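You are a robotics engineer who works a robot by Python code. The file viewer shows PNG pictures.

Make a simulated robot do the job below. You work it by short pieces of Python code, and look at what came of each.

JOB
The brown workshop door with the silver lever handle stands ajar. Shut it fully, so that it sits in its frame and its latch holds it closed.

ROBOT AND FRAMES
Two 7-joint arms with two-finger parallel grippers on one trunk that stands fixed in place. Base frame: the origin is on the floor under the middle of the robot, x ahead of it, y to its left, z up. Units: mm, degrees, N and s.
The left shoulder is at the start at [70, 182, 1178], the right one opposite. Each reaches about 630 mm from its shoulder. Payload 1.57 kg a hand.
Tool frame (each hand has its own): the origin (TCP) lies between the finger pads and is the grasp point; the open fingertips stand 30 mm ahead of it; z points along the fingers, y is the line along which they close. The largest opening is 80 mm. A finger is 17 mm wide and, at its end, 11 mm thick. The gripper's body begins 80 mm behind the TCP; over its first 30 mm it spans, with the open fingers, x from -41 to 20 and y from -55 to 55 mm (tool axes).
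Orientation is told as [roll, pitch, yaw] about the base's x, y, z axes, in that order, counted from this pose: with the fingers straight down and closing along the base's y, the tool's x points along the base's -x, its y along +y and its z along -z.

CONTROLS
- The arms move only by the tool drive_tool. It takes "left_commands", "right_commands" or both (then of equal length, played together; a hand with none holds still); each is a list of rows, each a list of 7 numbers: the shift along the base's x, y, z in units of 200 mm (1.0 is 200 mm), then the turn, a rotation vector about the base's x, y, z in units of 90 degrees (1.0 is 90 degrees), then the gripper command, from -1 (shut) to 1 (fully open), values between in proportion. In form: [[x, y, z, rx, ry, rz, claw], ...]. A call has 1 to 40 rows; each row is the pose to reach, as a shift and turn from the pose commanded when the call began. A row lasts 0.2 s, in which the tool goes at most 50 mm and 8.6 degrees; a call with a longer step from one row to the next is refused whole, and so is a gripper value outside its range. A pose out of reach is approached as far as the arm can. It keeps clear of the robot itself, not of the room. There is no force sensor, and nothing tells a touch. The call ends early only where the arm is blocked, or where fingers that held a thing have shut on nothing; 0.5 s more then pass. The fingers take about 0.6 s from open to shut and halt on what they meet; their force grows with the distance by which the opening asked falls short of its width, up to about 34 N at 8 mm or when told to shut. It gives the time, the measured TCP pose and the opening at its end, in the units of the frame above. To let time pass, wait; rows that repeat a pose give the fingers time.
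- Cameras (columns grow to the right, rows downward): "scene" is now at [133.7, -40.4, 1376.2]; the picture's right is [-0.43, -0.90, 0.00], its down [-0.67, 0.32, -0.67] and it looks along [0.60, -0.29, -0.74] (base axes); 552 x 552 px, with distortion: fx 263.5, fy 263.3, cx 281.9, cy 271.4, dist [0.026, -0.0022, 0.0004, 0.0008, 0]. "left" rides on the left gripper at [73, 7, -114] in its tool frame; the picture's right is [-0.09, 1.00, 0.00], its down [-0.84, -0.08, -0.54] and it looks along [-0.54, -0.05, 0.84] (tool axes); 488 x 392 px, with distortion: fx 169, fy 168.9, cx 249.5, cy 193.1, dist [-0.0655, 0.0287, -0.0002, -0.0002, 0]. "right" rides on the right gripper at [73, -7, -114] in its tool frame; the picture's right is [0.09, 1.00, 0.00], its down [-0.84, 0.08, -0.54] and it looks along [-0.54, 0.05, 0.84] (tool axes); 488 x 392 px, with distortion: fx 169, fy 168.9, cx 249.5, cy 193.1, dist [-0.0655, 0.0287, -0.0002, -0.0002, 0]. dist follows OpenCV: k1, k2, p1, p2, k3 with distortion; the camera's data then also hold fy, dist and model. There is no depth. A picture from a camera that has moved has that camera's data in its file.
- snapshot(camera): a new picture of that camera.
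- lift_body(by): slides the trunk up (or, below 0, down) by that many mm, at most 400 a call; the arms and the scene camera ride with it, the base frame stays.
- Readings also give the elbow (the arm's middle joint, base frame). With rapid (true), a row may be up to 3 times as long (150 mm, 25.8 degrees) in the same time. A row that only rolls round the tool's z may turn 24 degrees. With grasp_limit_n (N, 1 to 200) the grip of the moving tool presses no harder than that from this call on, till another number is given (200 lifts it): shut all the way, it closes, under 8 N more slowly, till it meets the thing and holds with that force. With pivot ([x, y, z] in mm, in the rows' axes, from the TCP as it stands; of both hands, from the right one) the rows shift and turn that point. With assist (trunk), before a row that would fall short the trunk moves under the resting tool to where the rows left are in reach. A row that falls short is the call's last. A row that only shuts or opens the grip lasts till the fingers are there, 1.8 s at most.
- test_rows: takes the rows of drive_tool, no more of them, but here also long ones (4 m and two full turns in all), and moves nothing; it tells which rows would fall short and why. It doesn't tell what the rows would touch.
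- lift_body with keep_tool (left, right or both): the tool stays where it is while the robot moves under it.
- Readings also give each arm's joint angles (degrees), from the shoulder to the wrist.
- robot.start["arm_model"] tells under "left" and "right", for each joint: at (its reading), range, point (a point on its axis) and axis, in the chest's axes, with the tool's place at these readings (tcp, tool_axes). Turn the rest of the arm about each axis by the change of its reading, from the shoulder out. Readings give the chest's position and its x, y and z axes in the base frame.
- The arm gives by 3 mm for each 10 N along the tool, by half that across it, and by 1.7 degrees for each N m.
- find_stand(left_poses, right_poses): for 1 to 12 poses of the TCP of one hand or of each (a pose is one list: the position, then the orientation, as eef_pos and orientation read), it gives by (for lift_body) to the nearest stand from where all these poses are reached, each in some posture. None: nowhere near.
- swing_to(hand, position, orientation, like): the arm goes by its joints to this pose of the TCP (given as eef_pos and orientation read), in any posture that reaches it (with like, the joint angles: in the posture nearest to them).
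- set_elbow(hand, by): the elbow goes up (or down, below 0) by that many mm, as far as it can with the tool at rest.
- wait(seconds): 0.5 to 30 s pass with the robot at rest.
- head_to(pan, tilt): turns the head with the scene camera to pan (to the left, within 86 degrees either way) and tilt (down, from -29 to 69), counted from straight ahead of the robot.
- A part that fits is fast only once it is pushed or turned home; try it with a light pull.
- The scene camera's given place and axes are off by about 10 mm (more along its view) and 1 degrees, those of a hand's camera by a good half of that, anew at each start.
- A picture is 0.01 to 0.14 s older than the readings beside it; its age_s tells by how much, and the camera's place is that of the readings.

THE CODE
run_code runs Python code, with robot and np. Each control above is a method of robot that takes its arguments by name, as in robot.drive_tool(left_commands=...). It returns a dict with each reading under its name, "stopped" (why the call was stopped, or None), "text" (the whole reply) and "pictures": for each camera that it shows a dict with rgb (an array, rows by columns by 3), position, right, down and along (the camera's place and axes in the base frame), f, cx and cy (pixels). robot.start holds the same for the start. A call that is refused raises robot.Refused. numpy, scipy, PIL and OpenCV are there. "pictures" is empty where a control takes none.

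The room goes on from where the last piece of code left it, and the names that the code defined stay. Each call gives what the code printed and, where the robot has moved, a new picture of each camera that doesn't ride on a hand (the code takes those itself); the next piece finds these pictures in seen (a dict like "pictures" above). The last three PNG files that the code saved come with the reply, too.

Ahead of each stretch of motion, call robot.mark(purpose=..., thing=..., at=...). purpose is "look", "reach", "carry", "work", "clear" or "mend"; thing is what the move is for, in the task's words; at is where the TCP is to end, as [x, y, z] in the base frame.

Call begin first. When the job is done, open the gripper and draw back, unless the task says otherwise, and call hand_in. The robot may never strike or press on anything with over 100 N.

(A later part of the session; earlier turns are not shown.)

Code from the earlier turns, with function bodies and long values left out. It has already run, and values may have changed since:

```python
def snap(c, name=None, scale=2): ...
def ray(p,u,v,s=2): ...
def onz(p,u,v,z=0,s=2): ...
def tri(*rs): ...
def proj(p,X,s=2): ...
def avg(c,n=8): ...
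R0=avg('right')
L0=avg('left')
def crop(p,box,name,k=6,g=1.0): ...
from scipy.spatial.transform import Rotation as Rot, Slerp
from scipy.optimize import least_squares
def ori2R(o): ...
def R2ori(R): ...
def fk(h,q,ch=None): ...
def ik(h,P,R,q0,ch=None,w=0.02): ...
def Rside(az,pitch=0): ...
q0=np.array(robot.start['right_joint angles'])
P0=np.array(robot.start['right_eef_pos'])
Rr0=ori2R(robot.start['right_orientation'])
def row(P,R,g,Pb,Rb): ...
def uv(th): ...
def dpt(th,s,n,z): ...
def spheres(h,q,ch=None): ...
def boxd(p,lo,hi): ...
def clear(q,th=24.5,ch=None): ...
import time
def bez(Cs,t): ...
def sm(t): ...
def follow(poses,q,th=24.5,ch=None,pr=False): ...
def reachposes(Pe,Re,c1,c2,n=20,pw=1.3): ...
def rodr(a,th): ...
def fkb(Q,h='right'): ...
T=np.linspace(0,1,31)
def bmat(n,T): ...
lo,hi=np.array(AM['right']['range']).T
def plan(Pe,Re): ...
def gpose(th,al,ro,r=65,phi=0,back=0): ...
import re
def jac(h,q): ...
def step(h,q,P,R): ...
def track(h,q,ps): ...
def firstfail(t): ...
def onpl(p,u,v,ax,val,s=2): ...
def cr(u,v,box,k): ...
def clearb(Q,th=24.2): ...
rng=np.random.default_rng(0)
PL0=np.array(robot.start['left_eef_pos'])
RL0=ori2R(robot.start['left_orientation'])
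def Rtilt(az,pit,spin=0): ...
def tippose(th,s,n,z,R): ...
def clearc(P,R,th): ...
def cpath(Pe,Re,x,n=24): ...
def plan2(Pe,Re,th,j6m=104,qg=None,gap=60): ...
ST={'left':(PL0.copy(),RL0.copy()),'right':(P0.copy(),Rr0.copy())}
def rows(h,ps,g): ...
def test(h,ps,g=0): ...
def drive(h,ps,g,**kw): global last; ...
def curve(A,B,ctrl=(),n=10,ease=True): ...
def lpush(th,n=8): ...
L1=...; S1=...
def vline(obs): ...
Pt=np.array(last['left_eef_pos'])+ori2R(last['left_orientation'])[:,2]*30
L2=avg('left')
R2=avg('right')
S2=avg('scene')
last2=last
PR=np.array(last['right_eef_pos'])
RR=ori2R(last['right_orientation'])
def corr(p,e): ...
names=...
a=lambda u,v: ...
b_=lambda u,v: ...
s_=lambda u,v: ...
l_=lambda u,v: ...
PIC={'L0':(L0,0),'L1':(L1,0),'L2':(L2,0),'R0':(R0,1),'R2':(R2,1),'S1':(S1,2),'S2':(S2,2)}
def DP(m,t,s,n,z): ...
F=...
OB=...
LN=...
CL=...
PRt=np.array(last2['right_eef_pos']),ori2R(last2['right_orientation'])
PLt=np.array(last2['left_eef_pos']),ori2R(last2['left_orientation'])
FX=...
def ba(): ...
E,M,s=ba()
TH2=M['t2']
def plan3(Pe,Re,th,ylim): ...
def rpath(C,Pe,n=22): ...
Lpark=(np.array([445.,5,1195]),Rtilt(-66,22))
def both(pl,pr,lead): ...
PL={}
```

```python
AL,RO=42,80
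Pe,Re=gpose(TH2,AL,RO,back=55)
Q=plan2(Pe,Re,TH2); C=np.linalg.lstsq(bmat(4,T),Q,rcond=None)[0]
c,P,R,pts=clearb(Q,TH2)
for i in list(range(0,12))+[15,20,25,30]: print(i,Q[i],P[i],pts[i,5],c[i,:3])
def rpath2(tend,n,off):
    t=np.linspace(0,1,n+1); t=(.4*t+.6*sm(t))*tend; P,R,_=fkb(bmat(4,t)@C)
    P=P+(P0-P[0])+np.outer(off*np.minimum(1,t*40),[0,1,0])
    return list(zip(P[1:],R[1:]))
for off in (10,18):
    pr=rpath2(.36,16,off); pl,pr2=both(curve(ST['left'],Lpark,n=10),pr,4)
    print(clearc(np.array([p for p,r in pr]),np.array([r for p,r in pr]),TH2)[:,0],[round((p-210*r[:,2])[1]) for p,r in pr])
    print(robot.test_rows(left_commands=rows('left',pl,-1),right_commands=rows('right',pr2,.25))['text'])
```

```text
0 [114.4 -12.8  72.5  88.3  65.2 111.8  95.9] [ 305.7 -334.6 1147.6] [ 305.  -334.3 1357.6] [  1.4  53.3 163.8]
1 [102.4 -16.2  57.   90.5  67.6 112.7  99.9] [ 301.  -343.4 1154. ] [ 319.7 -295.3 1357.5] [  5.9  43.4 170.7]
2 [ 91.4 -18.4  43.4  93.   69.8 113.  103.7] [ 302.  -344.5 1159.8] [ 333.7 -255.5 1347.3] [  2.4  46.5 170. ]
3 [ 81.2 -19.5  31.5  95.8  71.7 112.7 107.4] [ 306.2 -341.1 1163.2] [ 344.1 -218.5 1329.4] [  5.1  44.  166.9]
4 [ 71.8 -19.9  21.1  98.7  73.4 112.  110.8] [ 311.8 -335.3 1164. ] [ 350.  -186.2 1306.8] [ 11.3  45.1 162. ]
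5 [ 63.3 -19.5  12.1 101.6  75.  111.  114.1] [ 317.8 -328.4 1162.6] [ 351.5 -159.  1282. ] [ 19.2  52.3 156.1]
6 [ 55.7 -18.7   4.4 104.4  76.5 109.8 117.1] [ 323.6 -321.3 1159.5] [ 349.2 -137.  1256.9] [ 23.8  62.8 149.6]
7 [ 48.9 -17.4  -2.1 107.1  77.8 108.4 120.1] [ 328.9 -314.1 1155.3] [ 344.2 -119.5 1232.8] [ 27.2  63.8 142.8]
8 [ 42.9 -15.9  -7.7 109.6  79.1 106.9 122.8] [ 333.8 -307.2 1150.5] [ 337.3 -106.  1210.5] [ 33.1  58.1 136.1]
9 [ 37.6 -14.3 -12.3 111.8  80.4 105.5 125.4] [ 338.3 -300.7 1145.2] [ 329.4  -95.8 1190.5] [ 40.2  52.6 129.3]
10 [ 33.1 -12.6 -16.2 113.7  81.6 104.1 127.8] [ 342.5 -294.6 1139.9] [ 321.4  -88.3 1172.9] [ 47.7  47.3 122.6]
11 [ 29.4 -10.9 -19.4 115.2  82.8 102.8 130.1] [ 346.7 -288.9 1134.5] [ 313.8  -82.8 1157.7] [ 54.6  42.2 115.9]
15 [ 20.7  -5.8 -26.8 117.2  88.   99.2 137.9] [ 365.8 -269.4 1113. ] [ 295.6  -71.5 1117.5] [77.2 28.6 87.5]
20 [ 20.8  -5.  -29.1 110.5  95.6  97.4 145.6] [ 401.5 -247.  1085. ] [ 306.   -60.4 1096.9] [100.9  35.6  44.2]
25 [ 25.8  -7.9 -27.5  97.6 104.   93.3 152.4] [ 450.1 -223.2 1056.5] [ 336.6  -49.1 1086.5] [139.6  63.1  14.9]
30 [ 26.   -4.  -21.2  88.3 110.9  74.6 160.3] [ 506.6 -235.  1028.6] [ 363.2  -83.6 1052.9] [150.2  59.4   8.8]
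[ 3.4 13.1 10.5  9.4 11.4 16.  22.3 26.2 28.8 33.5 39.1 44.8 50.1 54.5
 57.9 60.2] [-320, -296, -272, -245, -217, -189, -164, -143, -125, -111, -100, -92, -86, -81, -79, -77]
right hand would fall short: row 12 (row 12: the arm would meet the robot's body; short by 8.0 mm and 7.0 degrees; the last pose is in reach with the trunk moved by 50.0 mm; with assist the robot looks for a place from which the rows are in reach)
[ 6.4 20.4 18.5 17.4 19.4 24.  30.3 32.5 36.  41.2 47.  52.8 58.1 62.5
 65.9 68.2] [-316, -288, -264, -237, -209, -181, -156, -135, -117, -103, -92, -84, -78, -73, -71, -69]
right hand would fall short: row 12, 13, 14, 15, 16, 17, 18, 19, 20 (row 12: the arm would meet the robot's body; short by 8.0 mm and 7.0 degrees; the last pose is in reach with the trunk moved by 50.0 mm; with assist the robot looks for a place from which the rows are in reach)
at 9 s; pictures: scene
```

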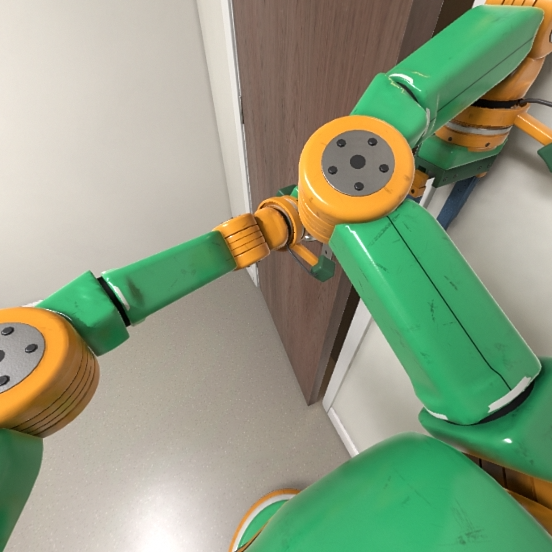

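```python
def rpath3(C,n=24,off=12):
    tt=np.linspace(0,1,200); P,R,pts=fkb(bmat(4,tt)@C)
    ds=np.maximum(np.linalg.norm(np.diff(P,axis=0),axis=1),np.linalg.norm(np.diff(pts[:,5],axis=0),axis=1)); s=np.r_[0,np.cumsum(ds)]
    t=np.linspace(0,1,n+1); t=np.interp((.5*t+.5*sm(t))*s[-1],s,tt); P,R,_=fkb(bmat(4,t)@C)
    P=P+(P0-P[0])*(1-t)[:,None]+(Pe-P[-1])*t[:,None]+np.outer(off*np.minimum(1,t*70)*np.clip(1.3-t*3,0,1),[0,1,0])
    R[-1]=Re
    return list(zip(P[1:],R[1:])),s[-1]
rest=[gpose(TH2,AL,RO),gpose(TH2,AL,RO,phi=15),gpose(TH2,AL,RO,phi=30),gpose(TH2-1,AL,RO,phi=42),gpose(-.8,AL,RO,phi=42),gpose(-.8,AL,RO,phi=20),gpose(-.8,AL,RO),gpose(0,AL,RO,back=80)]
res=[];t0=time.time()
while time.time()-t0<80:
    C2=C.copy(); C2[1:4]+=rng.normal(size=(3,7))*[8,6,10,10,14,4,6]; C2[1,3]+=10;C2[1,4]-=12
    c,P,R,pts=clearb(bmat(4,T)@C2,TH2)
    if c[:,1].min()<24 or c[:-4,2].min()<10: continue
    pr,ln=rpath3(C2); cc=clearc(np.array([p for p,r in pr]),np.array([r for p,r in pr]),TH2)
    if cc[0,0]<4 or cc[1:,0].min()<14 or cc[6:,0].min()<20 or cc[:,1].min()<24: continue
    pl,pr2=both(curve(ST['left'],Lpark,n=10),pr+rest,4)
    t=robot.test_rows(left_commands=rows('left',pl,-1),right_commands=rows('right',pr2,.25))['text']
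    nf=0 if t.startswith('every') else len(re.findall(r'\d+',t.split('(')[0]))
    res.append((nf,round(ln),t[:130],C2))
res.sort(key=lambda r:r[:2]);print(len(res))
for r in res[:12]: print(r[:3])
```

```text
60
(0, 591, 'every row is in reach')
(0, 594, 'every row is in reach')
(0, 594, 'every row is in reach')
(0, 599, 'every row is in reach')
(0, 603, 'every row is in reach')
(0, 612, 'every row is in reach')
(0, 613, 'every row is in reach')
(0, 613, 'every row is in reach')
(0, 617, 'every row is in reach')
(0, 621, 'every row is in reach')
(0, 624, 'every row is in reach')
(0, 624, 'every row is in reach')
at 9 s; pictures: scene
```

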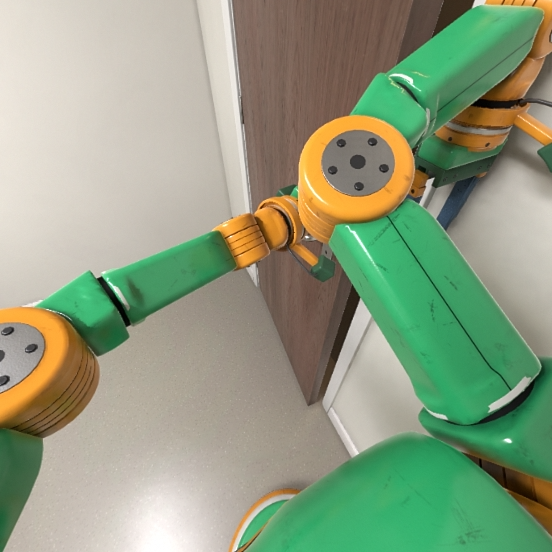

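```python
good=[r[3] for r in res if r[0]==0]; print(len(good)); Cm=np.mean(good[:14],0)
pr,ln=rpath3(Cm,27); cc=clearc(np.array([p for p,r in pr]),np.array([r for p,r in pr]),TH2)
prev=(P0,Rr0)
for (p,r),c in zip(pr,cc):
    corners=np.array([p+r@[x,y,z] for x in(-41,20) for y in(-55,55) for z in(-80,-130)]); tips=np.array([p+r@[x,y,30] for x in(-9,9) for y in(-51,51)])
    print(p,R2ori(r),p-210*r[:,2],c,'body y',corners[:,1].min().round(),'x',corners[corners[:,1].argmin(),0].round(),'tip y',tips[:,1].min().round(),'step',np.linalg.norm(p-prev[0]).round(),np.degrees(Rot.from_matrix(r@prev[1].T).magnitude()).round(1));prev=(p,r)
pl,pr2=both(curve(ST['left'],Lpark,n=10),pr+rest,4)
print(robot.test_rows(left_commands=rows('left',pl,-1),right_commands=rows('right',pr2,.25))['text'])
```

```text
31
[ 302.7 -331.8 1149.8] [-4.3  1.7 -3. ] [ 309.8 -316.4 1359.1] [ 8.8 50.1] body y -383.0 x 344.0 tip y -385.0 step 8.0 5.5
[ 297.5 -331.  1152.9] [-9.2  3.2 -6.3] [ 312.6 -298.9 1359.9] [17.3 49.4] body y -377.0 x 338.0 tip y -387.0 step 6.0 5.9
[ 293.1 -332.1 1156.6] [-14.6   4.   -9.6] [ 315.9 -282.5 1359.3] [17.3 51. ] body y -373.0 x 334.0 tip y -390.0 step 6.0 6.2
[ 289.5 -332.1 1160.5] [-20.3   4.2 -12.8] [ 319.5 -264.3 1357. ] [16.3 56. ] body y -366.0 x 331.0 tip y -391.0 step 5.0 6.3
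[ 287.  -330.9 1164.4] [-26.2   3.5 -15.5] [ 323.  -244.7 1352.4] [16.8 62.3] body y -357.0 x 328.0 tip y -390.0 step 5.0 6.4
[ 285.5 -328.6 1167.9] [-32.2   2.2 -17.8] [ 326.2 -224.1 1345.5] [18.7 65.6] body y -346.0 x 327.0 tip y -388.0 step 4.0 6.4
[ 285.1 -325.7 1170.9] [-38.2   0.2 -19.3] [ 328.7 -203.2 1335.9] [21.7 68.4] body y -333.0 x 326.0 tip y -384.0 step 4.0 6.5
[ 285.7 -322.5 1173.2] [-44.2  -2.2 -19.9] [ 330.2 -182.8 1323.6] [25.3 72.3] body y -320.0 x 326.0 tip y -379.0 step 4.0 6.5
[ 287.3 -318.8 1174.5] [-50.2  -4.9 -19.5] [ 330.2 -163.  1308.6] [29.6 77.8] body y -305.0 x 327.0 tip y -374.0 step 4.0 6.5
[ 289.9 -314.8 1174.9] [-56.   -7.8 -18. ] [ 328.7 -144.3 1291.1] [34.5 84.7] body y -290.0 x 328.0 tip y -367.0 step 5.0 6.6
[ 293.5 -310.6 1174.3] [-61.9 -10.6 -15.4] [ 325.4 -127.1 1271.4] [39.9 92.5] body y -274.0 x 329.0 tip y -360.0 step 6.0 6.6
[ 298.3 -306.  1172.5] [-67.8 -13.  -11.7] [ 320.2 -112.  1249.9] [45.7 90.3] body y -258.0 x 330.0 tip y -352.0 step 7.0 6.7
[ 304.6 -301.  1169.6] [-73.5 -14.9  -6.8] [ 313.3  -99.2 1227.1] [52.2 82.7] body y -243.0 x 332.0 tip y -344.0 step 9.0 6.9
[ 312.9 -295.1 1165. ] [-79.1 -15.9  -0.9] [ 305.1  -88.8 1203.3] [56.3 72.9] body y -227.0 x 334.0 tip y -334.0 step 11.0 7.0
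[ 324.2 -287.8 1158. ] [-84.1 -16.    6. ] [ 296.3  -80.7 1178.8] [58.7 60.2] body y -218.0 x 280.0 tip y -325.0 step 15.0 7.3
[ 340.3 -277.2 1146.7] [-88.  -14.9  13.7] [ 288.8  -73.7 1153.9] [67.6 44.8] body y -209.0 x 289.0 tip y -313.0 step 22.0 7.7
[ 358.8 -263.8 1132.4] [-89.5 -13.1  19.9] [ 287.   -66.5 1134.1] [82.  35.5] body y -200.0 x 302.0 tip y -299.0 step 27.0 6.3
[ 376.8 -251.5 1117.7] [-89.2 -11.4  24. ] [ 290.8  -59.9 1120.6] [94.8 36.9] body y -192.0 x 317.0 tip y -287.0 step 26.0 4.6
[ 394.5 -240.  1103.4] [-87.9  -9.9  26.9] [ 298.5  -53.3 1111. ] [106.7  42.2] body y -184.0 x 333.0 tip y -276.0 step 25.0 3.7
[ 412.  -229.3 1090. ] [-86.2  -8.6  29. ] [ 308.5  -47.  1103.8] [119.9  53.9] body y -177.0 x 350.0 tip y -266.0 step 24.0 3.2
[ 429.3 -219.9 1077.6] [-84.5  -7.5  30.9] [ 319.6  -42.  1097.6] [133.9  64.8] body y -171.0 x 367.0 tip y -258.0 step 23.0 2.9
[ 446.7 -213.2 1066.1] [-83.1  -6.7  32.9] [ 330.9  -39.8 1091.2] [147.3  73.2] body y -167.0 x 384.0 tip y -251.0 step 22.0 2.7
[ 463.6 -210.8 1055.2] [-82.2  -6.4  35.1] [ 341.5  -42.3 1083.6] [158.1  77.5] body y -168.0 x 400.0 tip y -249.0 step 20.0 2.5
[ 479.  -213.4 1045.4] [-81.9  -6.4  37.3] [ 350.4  -50.  1074.8] [165.1  76.8] body y -173.0 x 414.0 tip y -251.0 step 18.0 2.3
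[ 491.6 -220.1 1037.2] [-82.1  -6.7  39.4] [ 356.9  -61.5 1065.8] [168.4  71.9] body y -182.0 x 425.0 tip y -258.0 step 16.0 2.1
[ 500.5 -227.9 1031.7] [-82.7  -7.   41.2] [ 360.9  -73.3 1058.3] [160.6  65.4] body y -192.0 x 432.0 tip y -265.0 step 13.0 1.8
[ 506.6 -235.3 1028.1] [-83.3  -7.4  42.6] [ 363.3  -83.8 1052.5] [150.   59.1] body y -201.0 x 437.0 tip y -272.0 step 10.0 1.5
every row is in reach
at 9 s; pictures: scene
```

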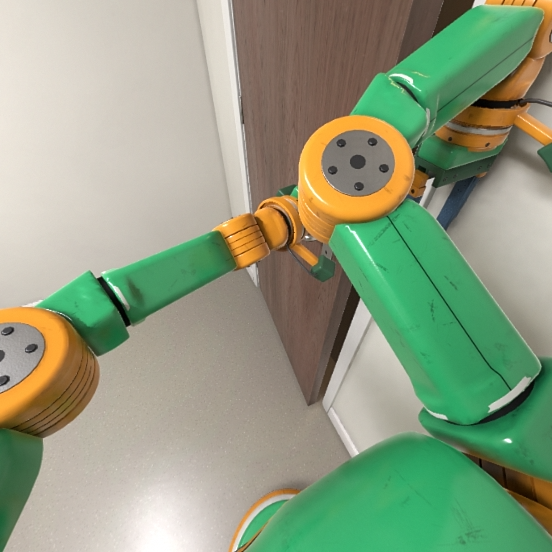

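```python
pl=curve(ST['left'],Lpark,n=10)
robot.mark(purpose='clear',thing='brown workshop door',at=[float(v) for v in Lpark[0]])
last=robot.drive_tool(left_commands=rows('left',pl,-1),right_commands=[[0,0,0,0,0,0,.25]]*10); print(last['text']); ST['left']=Lpark
L3=snap('left'); R3=snap('right')
```

```text
time: 11.7
left_eef_pos: [445.3, 6.8, 1194.0]
left_orientation: [-66.1, -22.1, 14.3]
left_finger_gap: 0.2
left_joint angles: [145.7, 31.0, -146.9, 98.4, -144.6, -29.3, -25.8]
left_elbow: [197.3, 282.8, 1325.1]
right_eef_pos: [306.1, -334.9, 1146.8]
right_orientation: [0.1, 0.1, 0.0]
right_finger_gap: 50.1
right_joint angles: [114.3, -13.0, 72.4, 88.9, 64.9, 111.8, 95.4]
right_elbow: [265.6, -155.1, 1273.6]
left joints allow a turn about the tool's z of: [160.0, -200.0]
right joints allow a turn about the tool's z of: [70.0, -310.0]
trunk travel left (down, up): [-815.0, 125.0]
chest position: [3.5, -0.7, 1177.4]
chest axes: [[1.0, 0.0, -0.0027], [0.0, 1.0, 0.0002], [0.0027, -0.0002, 1.0]]
head pan, tilt: [-25.8, 48.0]
at 12 s; pictures: scene, left.png, right.png
```

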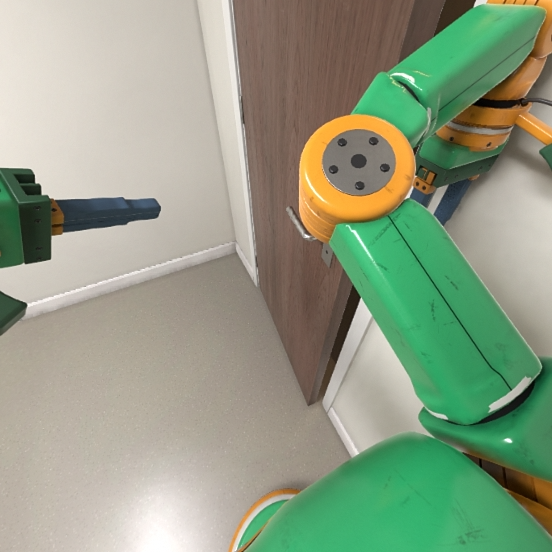

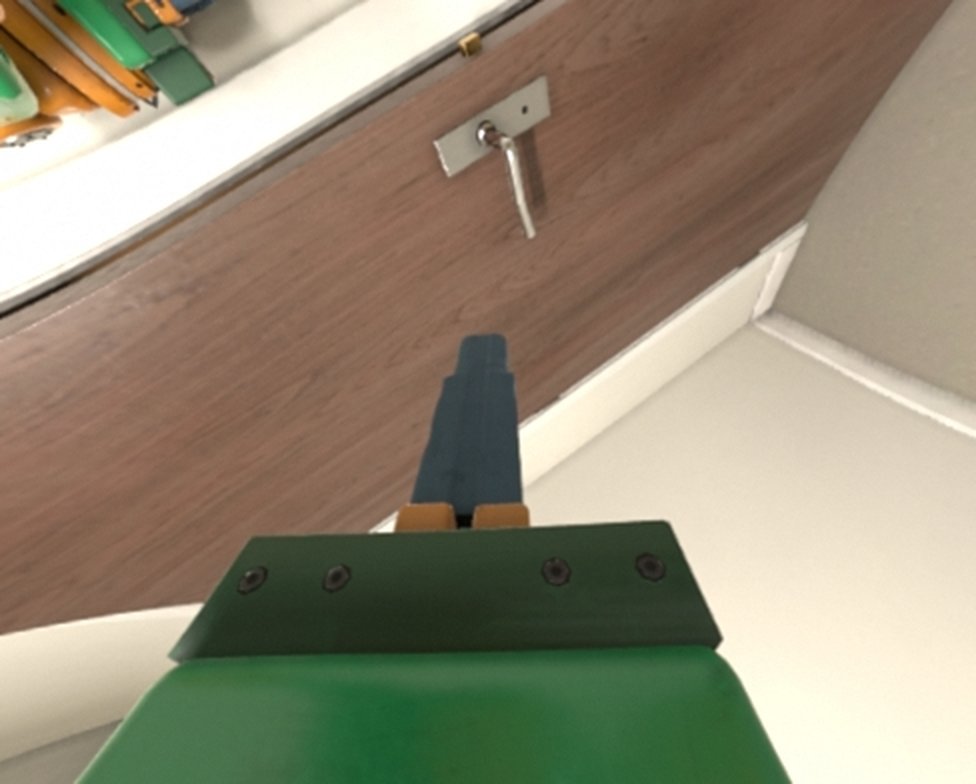

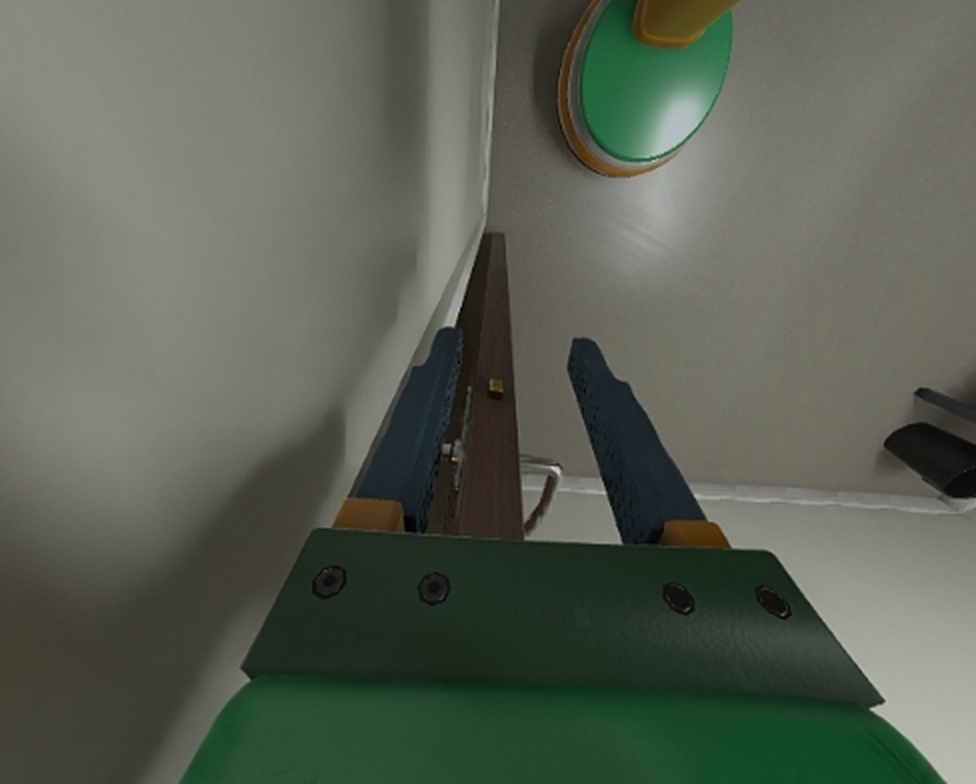

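```python
Lc=corr(L3,E[0]); print([proj(Lc,DP(M,'t2',*F[k](M)))[0] for k in('elb','tip','lat','p1','p2','p3','p4')])
t=test('right',pr+rest,.25); print(t)
if t=='every row is in reach':
    robot.mark(purpose='reach',thing='silver lever handle',at=[float(v) for v in pr[-1][0]])
    drive('right',pr,.25)
    L4=snap('left'); R4=snap('right'); S4=snap('scene'); last4=last
```

```text
[array([504.6, 146.9]), array([522.7, 227.7]), array([463.4,  38.7]), array([430.4, 141.1]), array([444.5, 176.6]), array([541.4,  73.6]), array([546.3, 113.8])]
every row is in reach
time: 18.2
left_eef_pos: [444.0, 7.1, 1193.9]
left_orientation: [-66.2, -22.0, 14.3]
left_finger_gap: 0.2
left_joint angles: [145.8, 30.9, -146.9, 98.3, -144.6, -29.3, -25.7]
left_elbow: [194.6, 283.0, 1327.1]
right_eef_pos: [505.6, -232.6, 1026.5]
right_orientation: [-83.4, -7.4, 42.7]
right_finger_gap: 50.1
right_joint angles: [25.5, -3.3, -22.7, 89.4, 111.2, 75.8, 160.7]
right_elbow: [183.2, -164.0, 988.4]
right joints allow a turn about the tool's z of: [10.0, -360.0]
trunk travel left (down, up): [-815.0, 125.0]
chest position: [3.6, 0.4, 1177.5]
chest axes: [[1.0, 0.0, -0.0028], [0.0, 1.0, -0.0003], [0.0028, 0.0003, 1.0]]
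head pan, tilt: [-25.8, 48.0]
cmd [ 506.6 -235.3 1028.1] [-83.3  -7.4  42.6]
at 18 s; pictures: scene, left.png, right.png, scene.png
```

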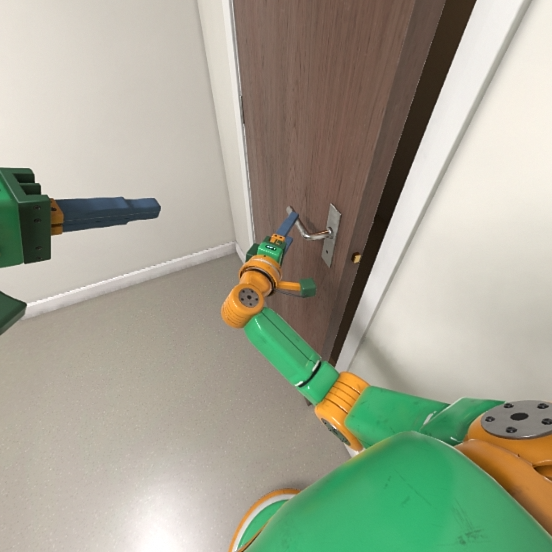

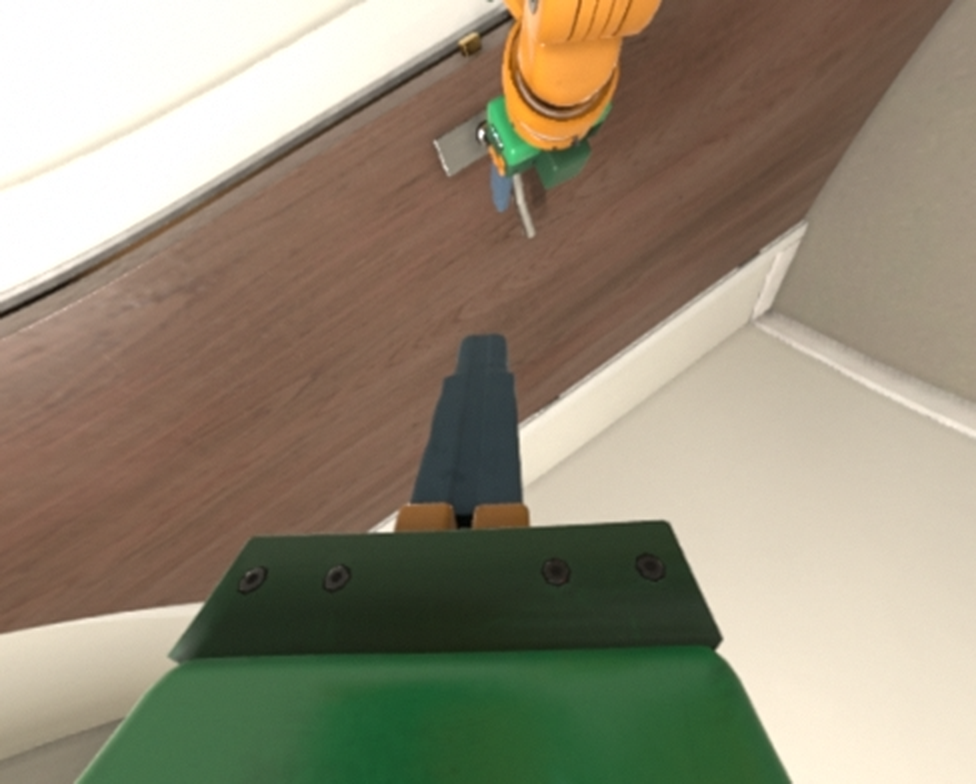

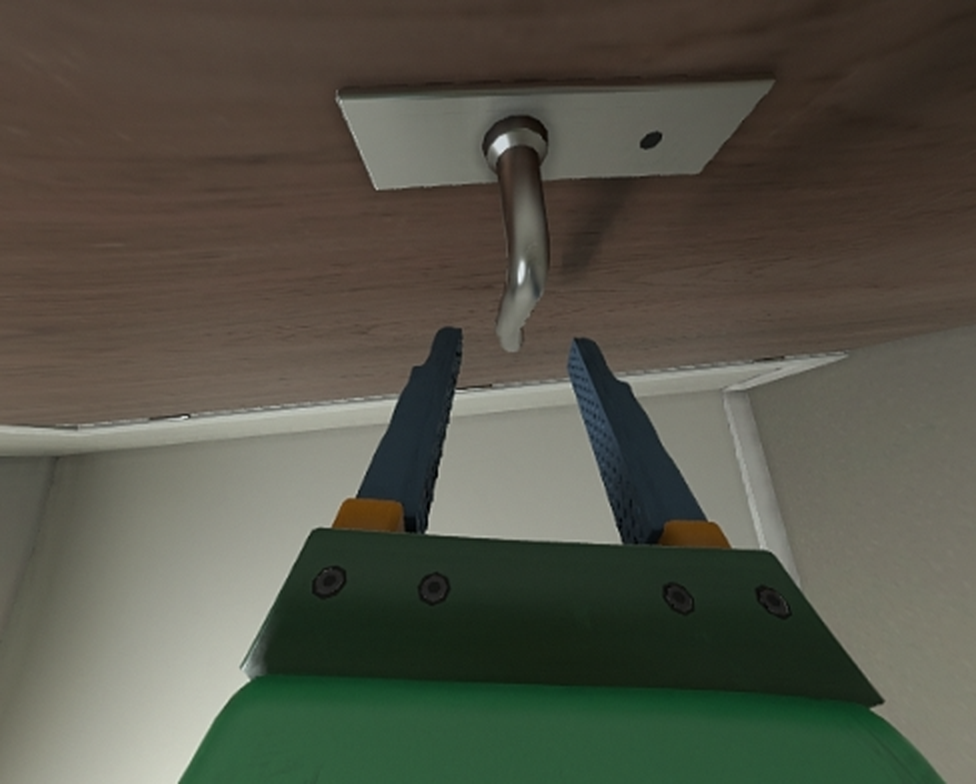

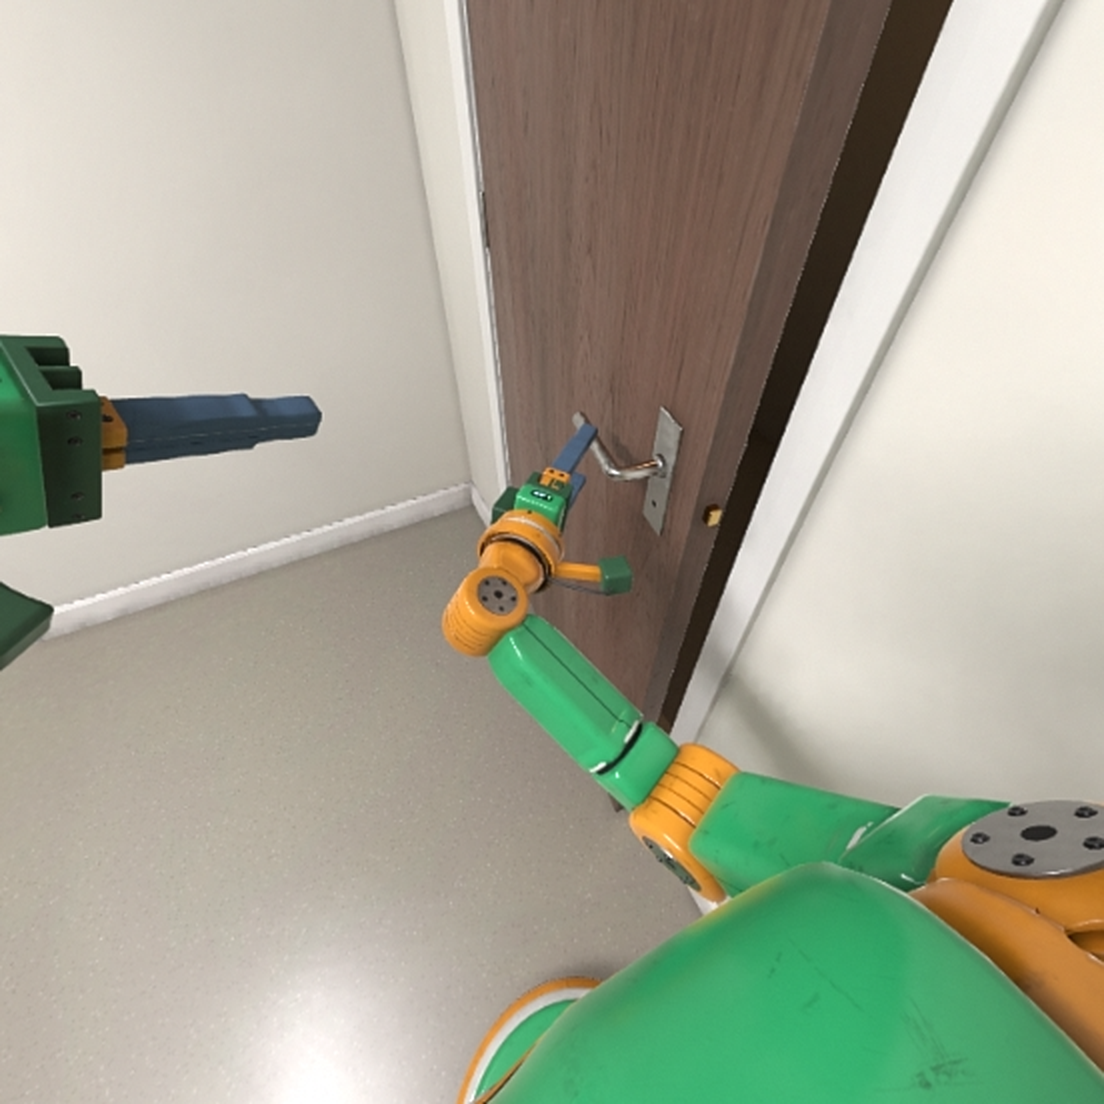

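```python
PIC.update(L3=(L3,0),R4=(R4,1),S4=(S4,2))
OB+=[('L3','t2','elb',(508,146)),('L3','t2','tip',(530,233)),('L3','t2','p1',(433,143)),('L3','t2','p2',(447,178)),('L3','t2','p3',(545,74)),('L3','t2','p4',(550,116)),
('R4','t2','p1',(336,98)),('R4','t2','p2',(376,190)),('R4','t2','p3',(775,81)),('R4','t2','p4',(700,173)),('R4','t2','base',(516,146)),('R4','t2','elb',(528,268)),('R4','t2','tip',(511,340)),
('S4','t2','p1',(682,428)),('S4','t2','p2',(661,405)),('S4','t2','p3',(660,534)),('S4','t2','p4',(643,512)),('S4','t2','elb',(614,472)),('S4','t2','tip',(578,417)),('S4','t2','lat',(716,517))]
LN+=[('S4','t2',0,(829,0)),('S4','t2',1,(892,0)),('S4','t2',1,(757,416))]
CL+=[('S4','cx',(952,0)),('S4','cx',(783,440)),('S4','co',(1047,0)),('S4','co',(868,400))]
E,M,s=ba(); print(E); print({k:round(float(v),1) for k,v in M.items()}); print(np.sqrt(np.mean(s.fun**2)),np.abs(s.fun).max())
print('spindle',DP(M,'t2',M['sb'],M['nl'],M['zl']),'edge',DP(M,'t2',0,0,0))
Rc=corr(R4,E[1]); print([proj(Rc,DP(M,'t2',*F[k](M)))[0] for k in('elb','tip','base','p1','p2','p3','p4')])
S4=avg('scene');crop(S4,(270,180,400,310),'a.png',8)
```

```text
[[-0.4  0.2 -0.5  5.7  0.4 -4.2]
 [-0.1 -0.5  0.2 -5.8  1.4  2. ]
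 [ 0.4  0.3 -0.  -1.2  3.6 -1.7]]
{'hx': 1173.5, 'hy': -387.9, 'W': 763.1, 't0': 24.5, 't2': 5.2, 'T': 39.3, 'sb': 63.1, 'nl': 55.7, 'zl': 1020.1, 'ls': -10.7, 'lz': 1001.6, 'pt': 1079.6, 'pb': 930.1, 'pw': 20.1, 'tl': 108.1, 'tn': 51.1, 'cx': 401.8, 'cy': -389.5, 'co': 350.5}
0.8132497611007499 3.9490237207488312
spindle [ 481.4 -269.1 1020.1] edge [ 413.5 -318.8    0. ]
[array([530.9, 266.6]), array([508. , 341.4]), array([516.4, 151.3]), array([336.9,  98.2]), array([375.7, 189.2]), array([776.2,  80.6]), array([699.9, 173. ])]
at 18 s; pictures: a.png
```

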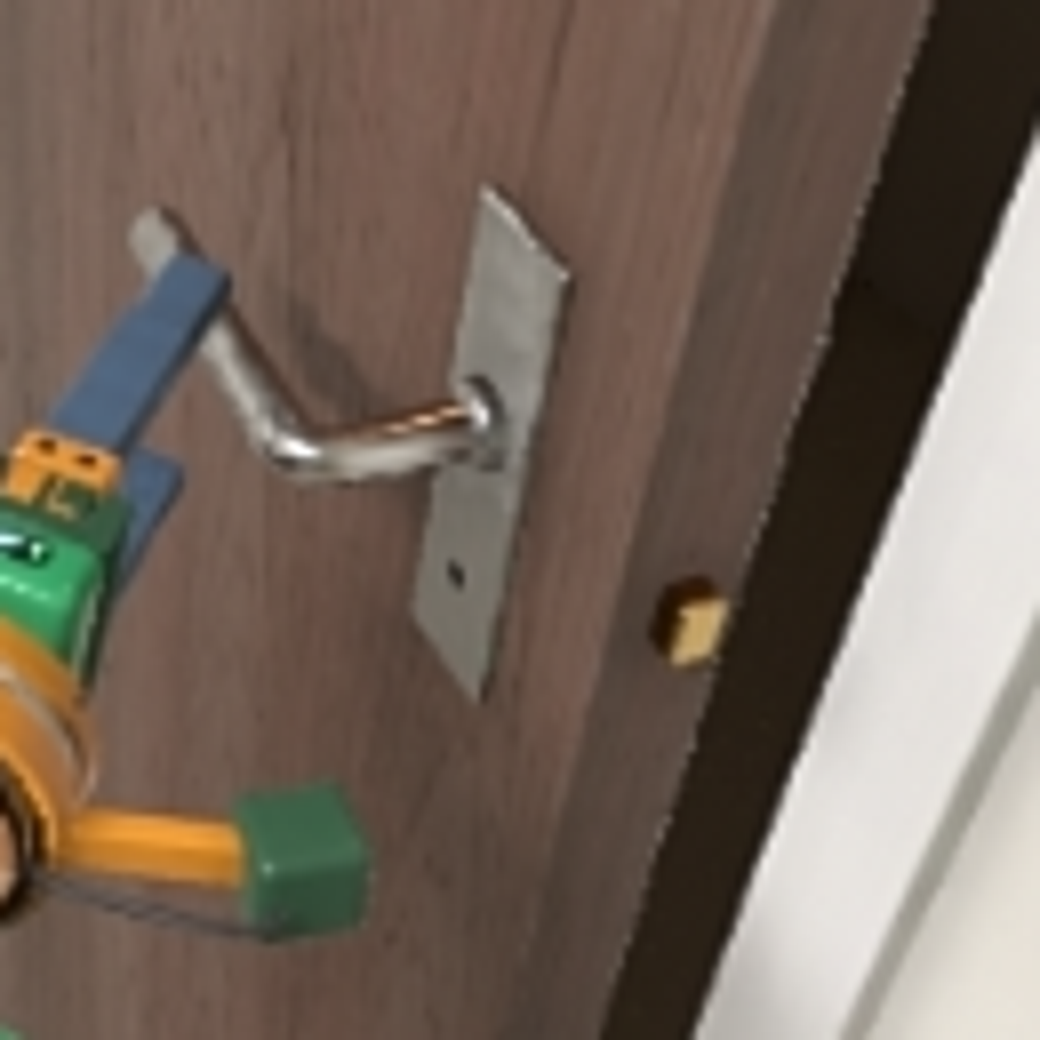

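```python
HG=np.array([M['hx'],M['hy']]);W=M['W'];ZL=M['zl'];SB=M['sb'];NL=57;TH2=M['t2'];RG=70
ST['right']=(ST['right'][0]+[-1,2,-1],ST['right'][1])
G=lambda th,phi=0,back=0: gpose(th,AL,RO,RG,phi,back)
ps=curve(ST['right'],G(TH2),n=5)+[G(TH2)]
t=test('right',ps+[G(TH2,20),G(TH2,42),G(0,42),G(0,20),G(0,0)]);print(t)
if t=='every row is in reach':
    robot.mark(purpose='reach',thing='silver lever handle',at=[float(v) for v in ps[-1][0]])
    drive('right',ps,[.25]*5+[-1])
    R5=snap('right'); S5=avg('scene',4); crop(S5,(270,180,400,310),'a.png',8)
```

```text
every row is in reach
time: 20.5
left_eef_pos: [443.6, 8.3, 1194.3]
left_orientation: [-66.2, -22.1, 14.4]
left_finger_gap: 0.2
left_joint angles: [145.5, 30.8, -146.9, 98.0, -144.6, -29.4, -25.7]
left_elbow: [195.0, 283.7, 1325.0]
right_eef_pos: [549.3, -273.3, 1022.2]
right_orientation: [-82.8, -6.7, 42.7]
right_finger_gap: 18.0
right_joint angles: [35.2, 0.2, -16.6, 73.0, 115.8, 66.6, 165.1]
right_elbow: [209.8, -175.3, 1010.7]
right joints allow a turn about the tool's z of: [10.0, -360.0]
trunk travel left (down, up): [-815.0, 125.0]
chest position: [1.6, 2.3, 1177.7]
chest axes: [[1.0, 0.0, -0.001], [0.0, 1.0, -0.001], [0.001, 0.001, 1.0]]
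head pan, tilt: [-25.8, 48.0]
cmd [ 551.3 -274.1 1020.1] [-83.3  -7.4  42.4]
at 20 s; pictures: scene, right.png, a.png
```

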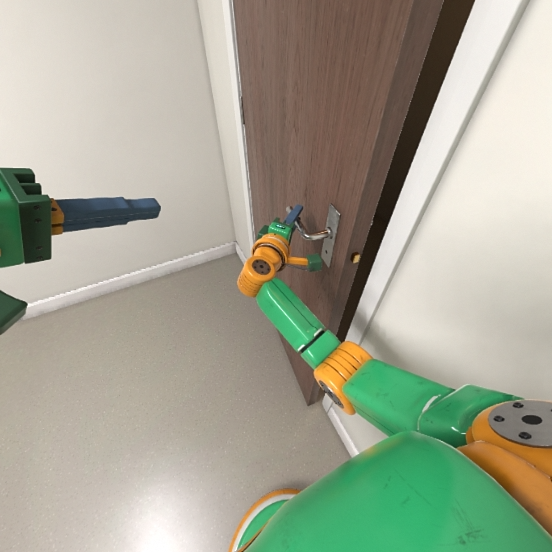

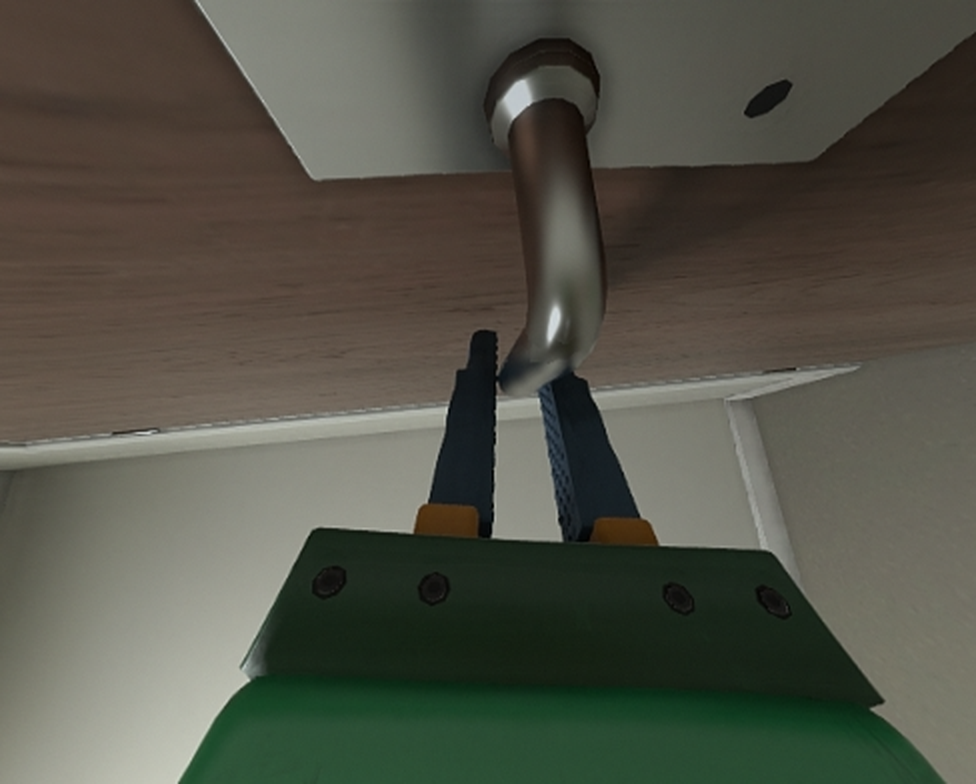

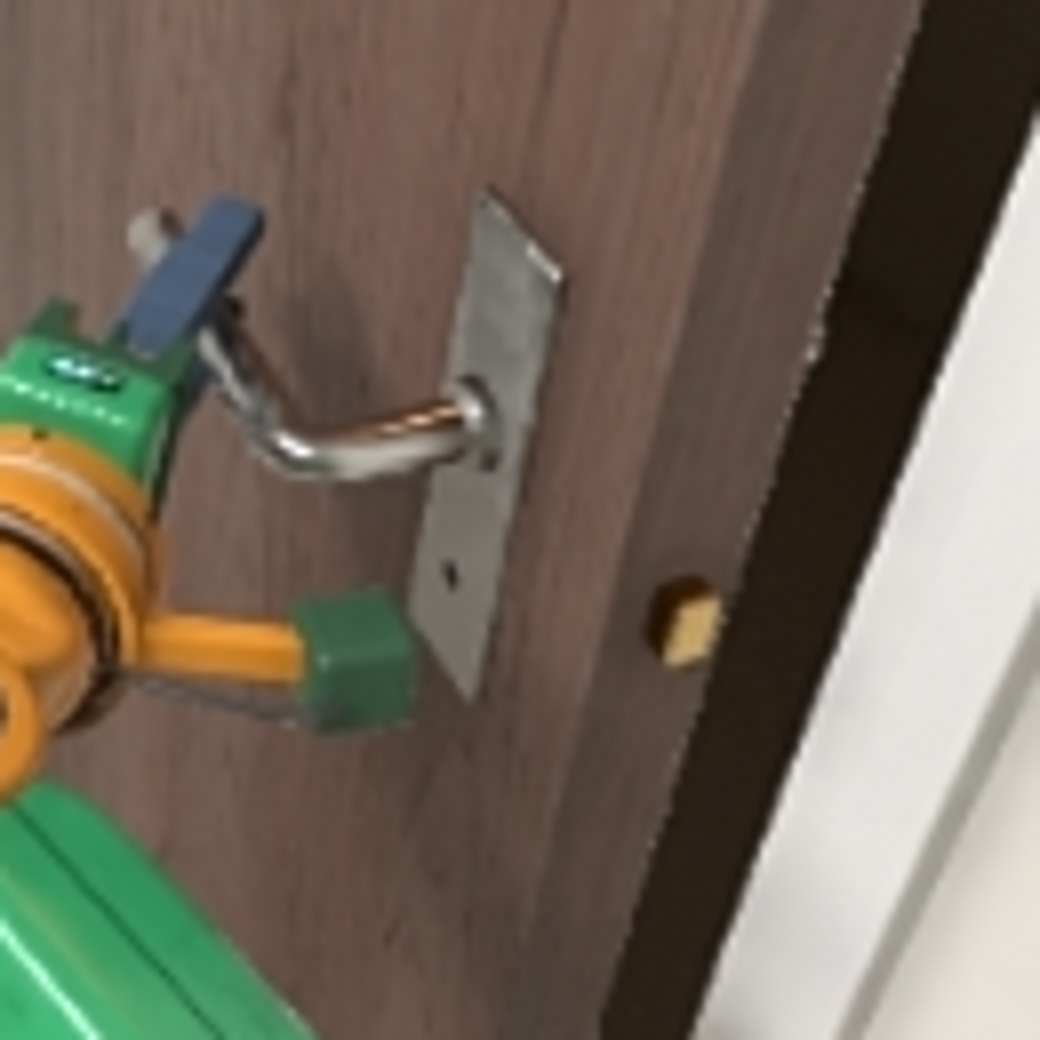

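```python
def ease(n): t=np.linspace(0,1,n+1)[1:]; return .4*t+.6*sm(t)
ps=[G(TH2,30*e) for e in ease(8)]
t=test('right',ps,-1);print(t)
if t=='every row is in reach':
    robot.mark(purpose='work',thing='silver lever handle',at=[float(v) for v in ps[-1][0]])
    drive('right',ps,-1)
    R6=snap('right'); S6=avg('scene',4); crop(S6,(270,180,400,310),'a.png',8)
```

```text
every row is in reach
time: 22.4
left_eef_pos: [445.1, 8.3, 1192.7]
left_orientation: [-66.2, -22.0, 14.4]
left_finger_gap: 0.2
left_joint angles: [145.7, 31.0, -146.9, 98.4, -144.6, -29.2, -25.8]
left_elbow: [193.3, 283.1, 1328.3]
right_eef_pos: [543.7, -272.2, 989.6]
right_orientation: [-60.2, 13.3, 44.1]
right_finger_gap: 17.3
right_joint angles: [44.7, -4.0, -10.1, 66.7, 130.9, 80.3, 133.9]
right_elbow: [238.5, -162.5, 1040.9]
right joints allow a turn about the tool's z of: [40.0, -320.0]
trunk travel left (down, up): [-815.0, 125.0]
chest position: [3.2, 2.5, 1178.2]
chest axes: [[1.0, 0.0001, -0.0027], [-0.0001, 1.0, -0.0015], [0.0027, 0.0015, 1.0]]
head pan, tilt: [-25.8, 48.0]
cmd [ 541.9 -273.2  985.1] [-61.   12.9  43.5]
at 22 s; pictures: scene, right.png, a.png
```

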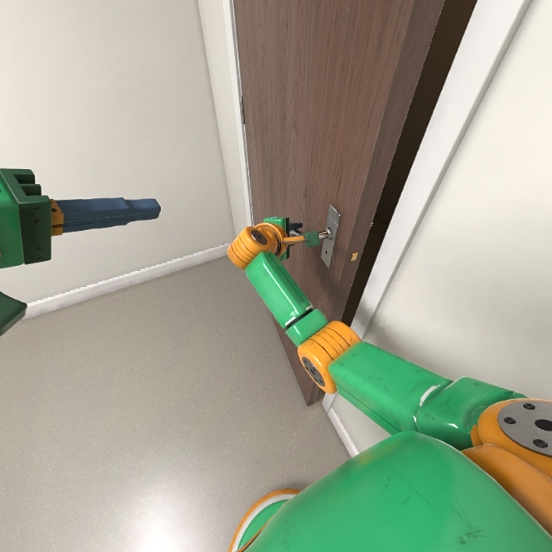

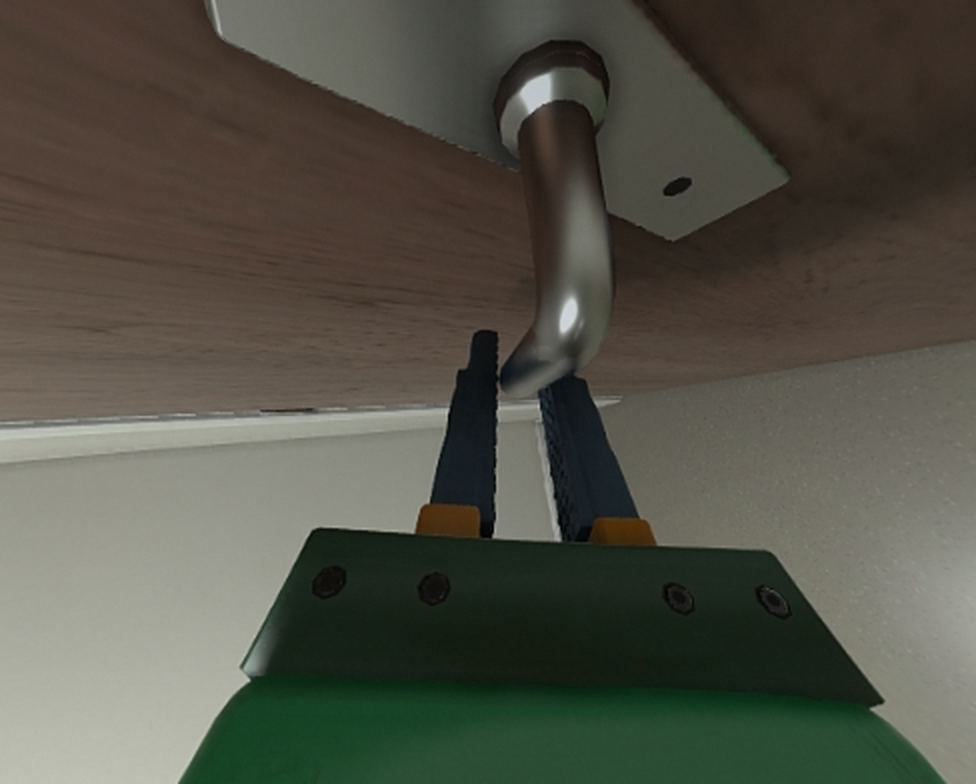

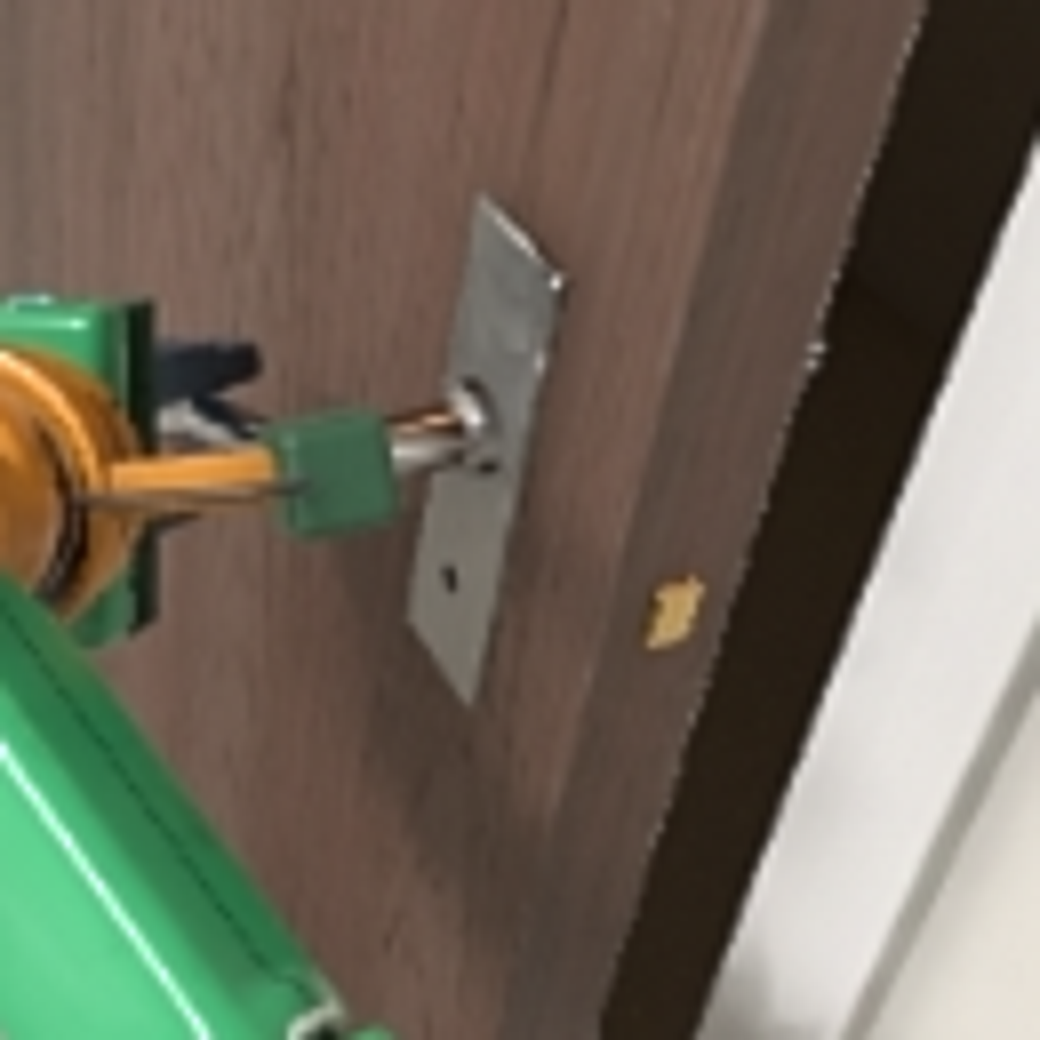

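```python
ps=[G(TH2+(-0.1-TH2)*e,30) for e in ease(10)]
t=test('right',ps,-1);print(t)
if t=='every row is in reach':
    robot.mark(purpose='work',thing='brown workshop door',at=[float(v) for v in ps[-1][0]])
    drive('right',ps,-1); last7=last
    R7=snap('right'); L7=snap('left'); S7=avg('scene',4); crop(S7,(280,160,440,320),'a.png',6)
```

```text
every row is in reach
time: 24.9
left_eef_pos: [445.6, 7.8, 1192.7]
left_orientation: [-66.2, -22.0, 14.4]
left_finger_gap: 0.2
left_joint angles: [145.9, 30.9, -147.0, 98.3, -144.6, -29.4, -25.6]
left_elbow: [195.0, 282.3, 1325.5]
right_eef_pos: [534.6, -329.3, 988.9]
right_orientation: [-60.2, 13.2, 49.3]
right_finger_gap: 17.3
right_joint angles: [37.5, 6.6, -5.1, 80.7, 143.6, 75.5, 121.5]
right_elbow: [220.9, -203.7, 1018.1]
right joints allow a turn about the tool's z of: [60.0, -310.0]
trunk travel left (down, up): [-815.0, 125.0]
chest position: [5.1, 0.8, 1177.1]
chest axes: [[1.0, 0.0, -0.0032], [0.0, 1.0, -0.001], [0.0032, 0.001, 1.0]]
head pan, tilt: [-25.8, 48.0]
cmd [ 534.  -332.   985.1] [-61.   12.9  48.8]
at 25 s; pictures: scene, right.png, left.png, a.png
```

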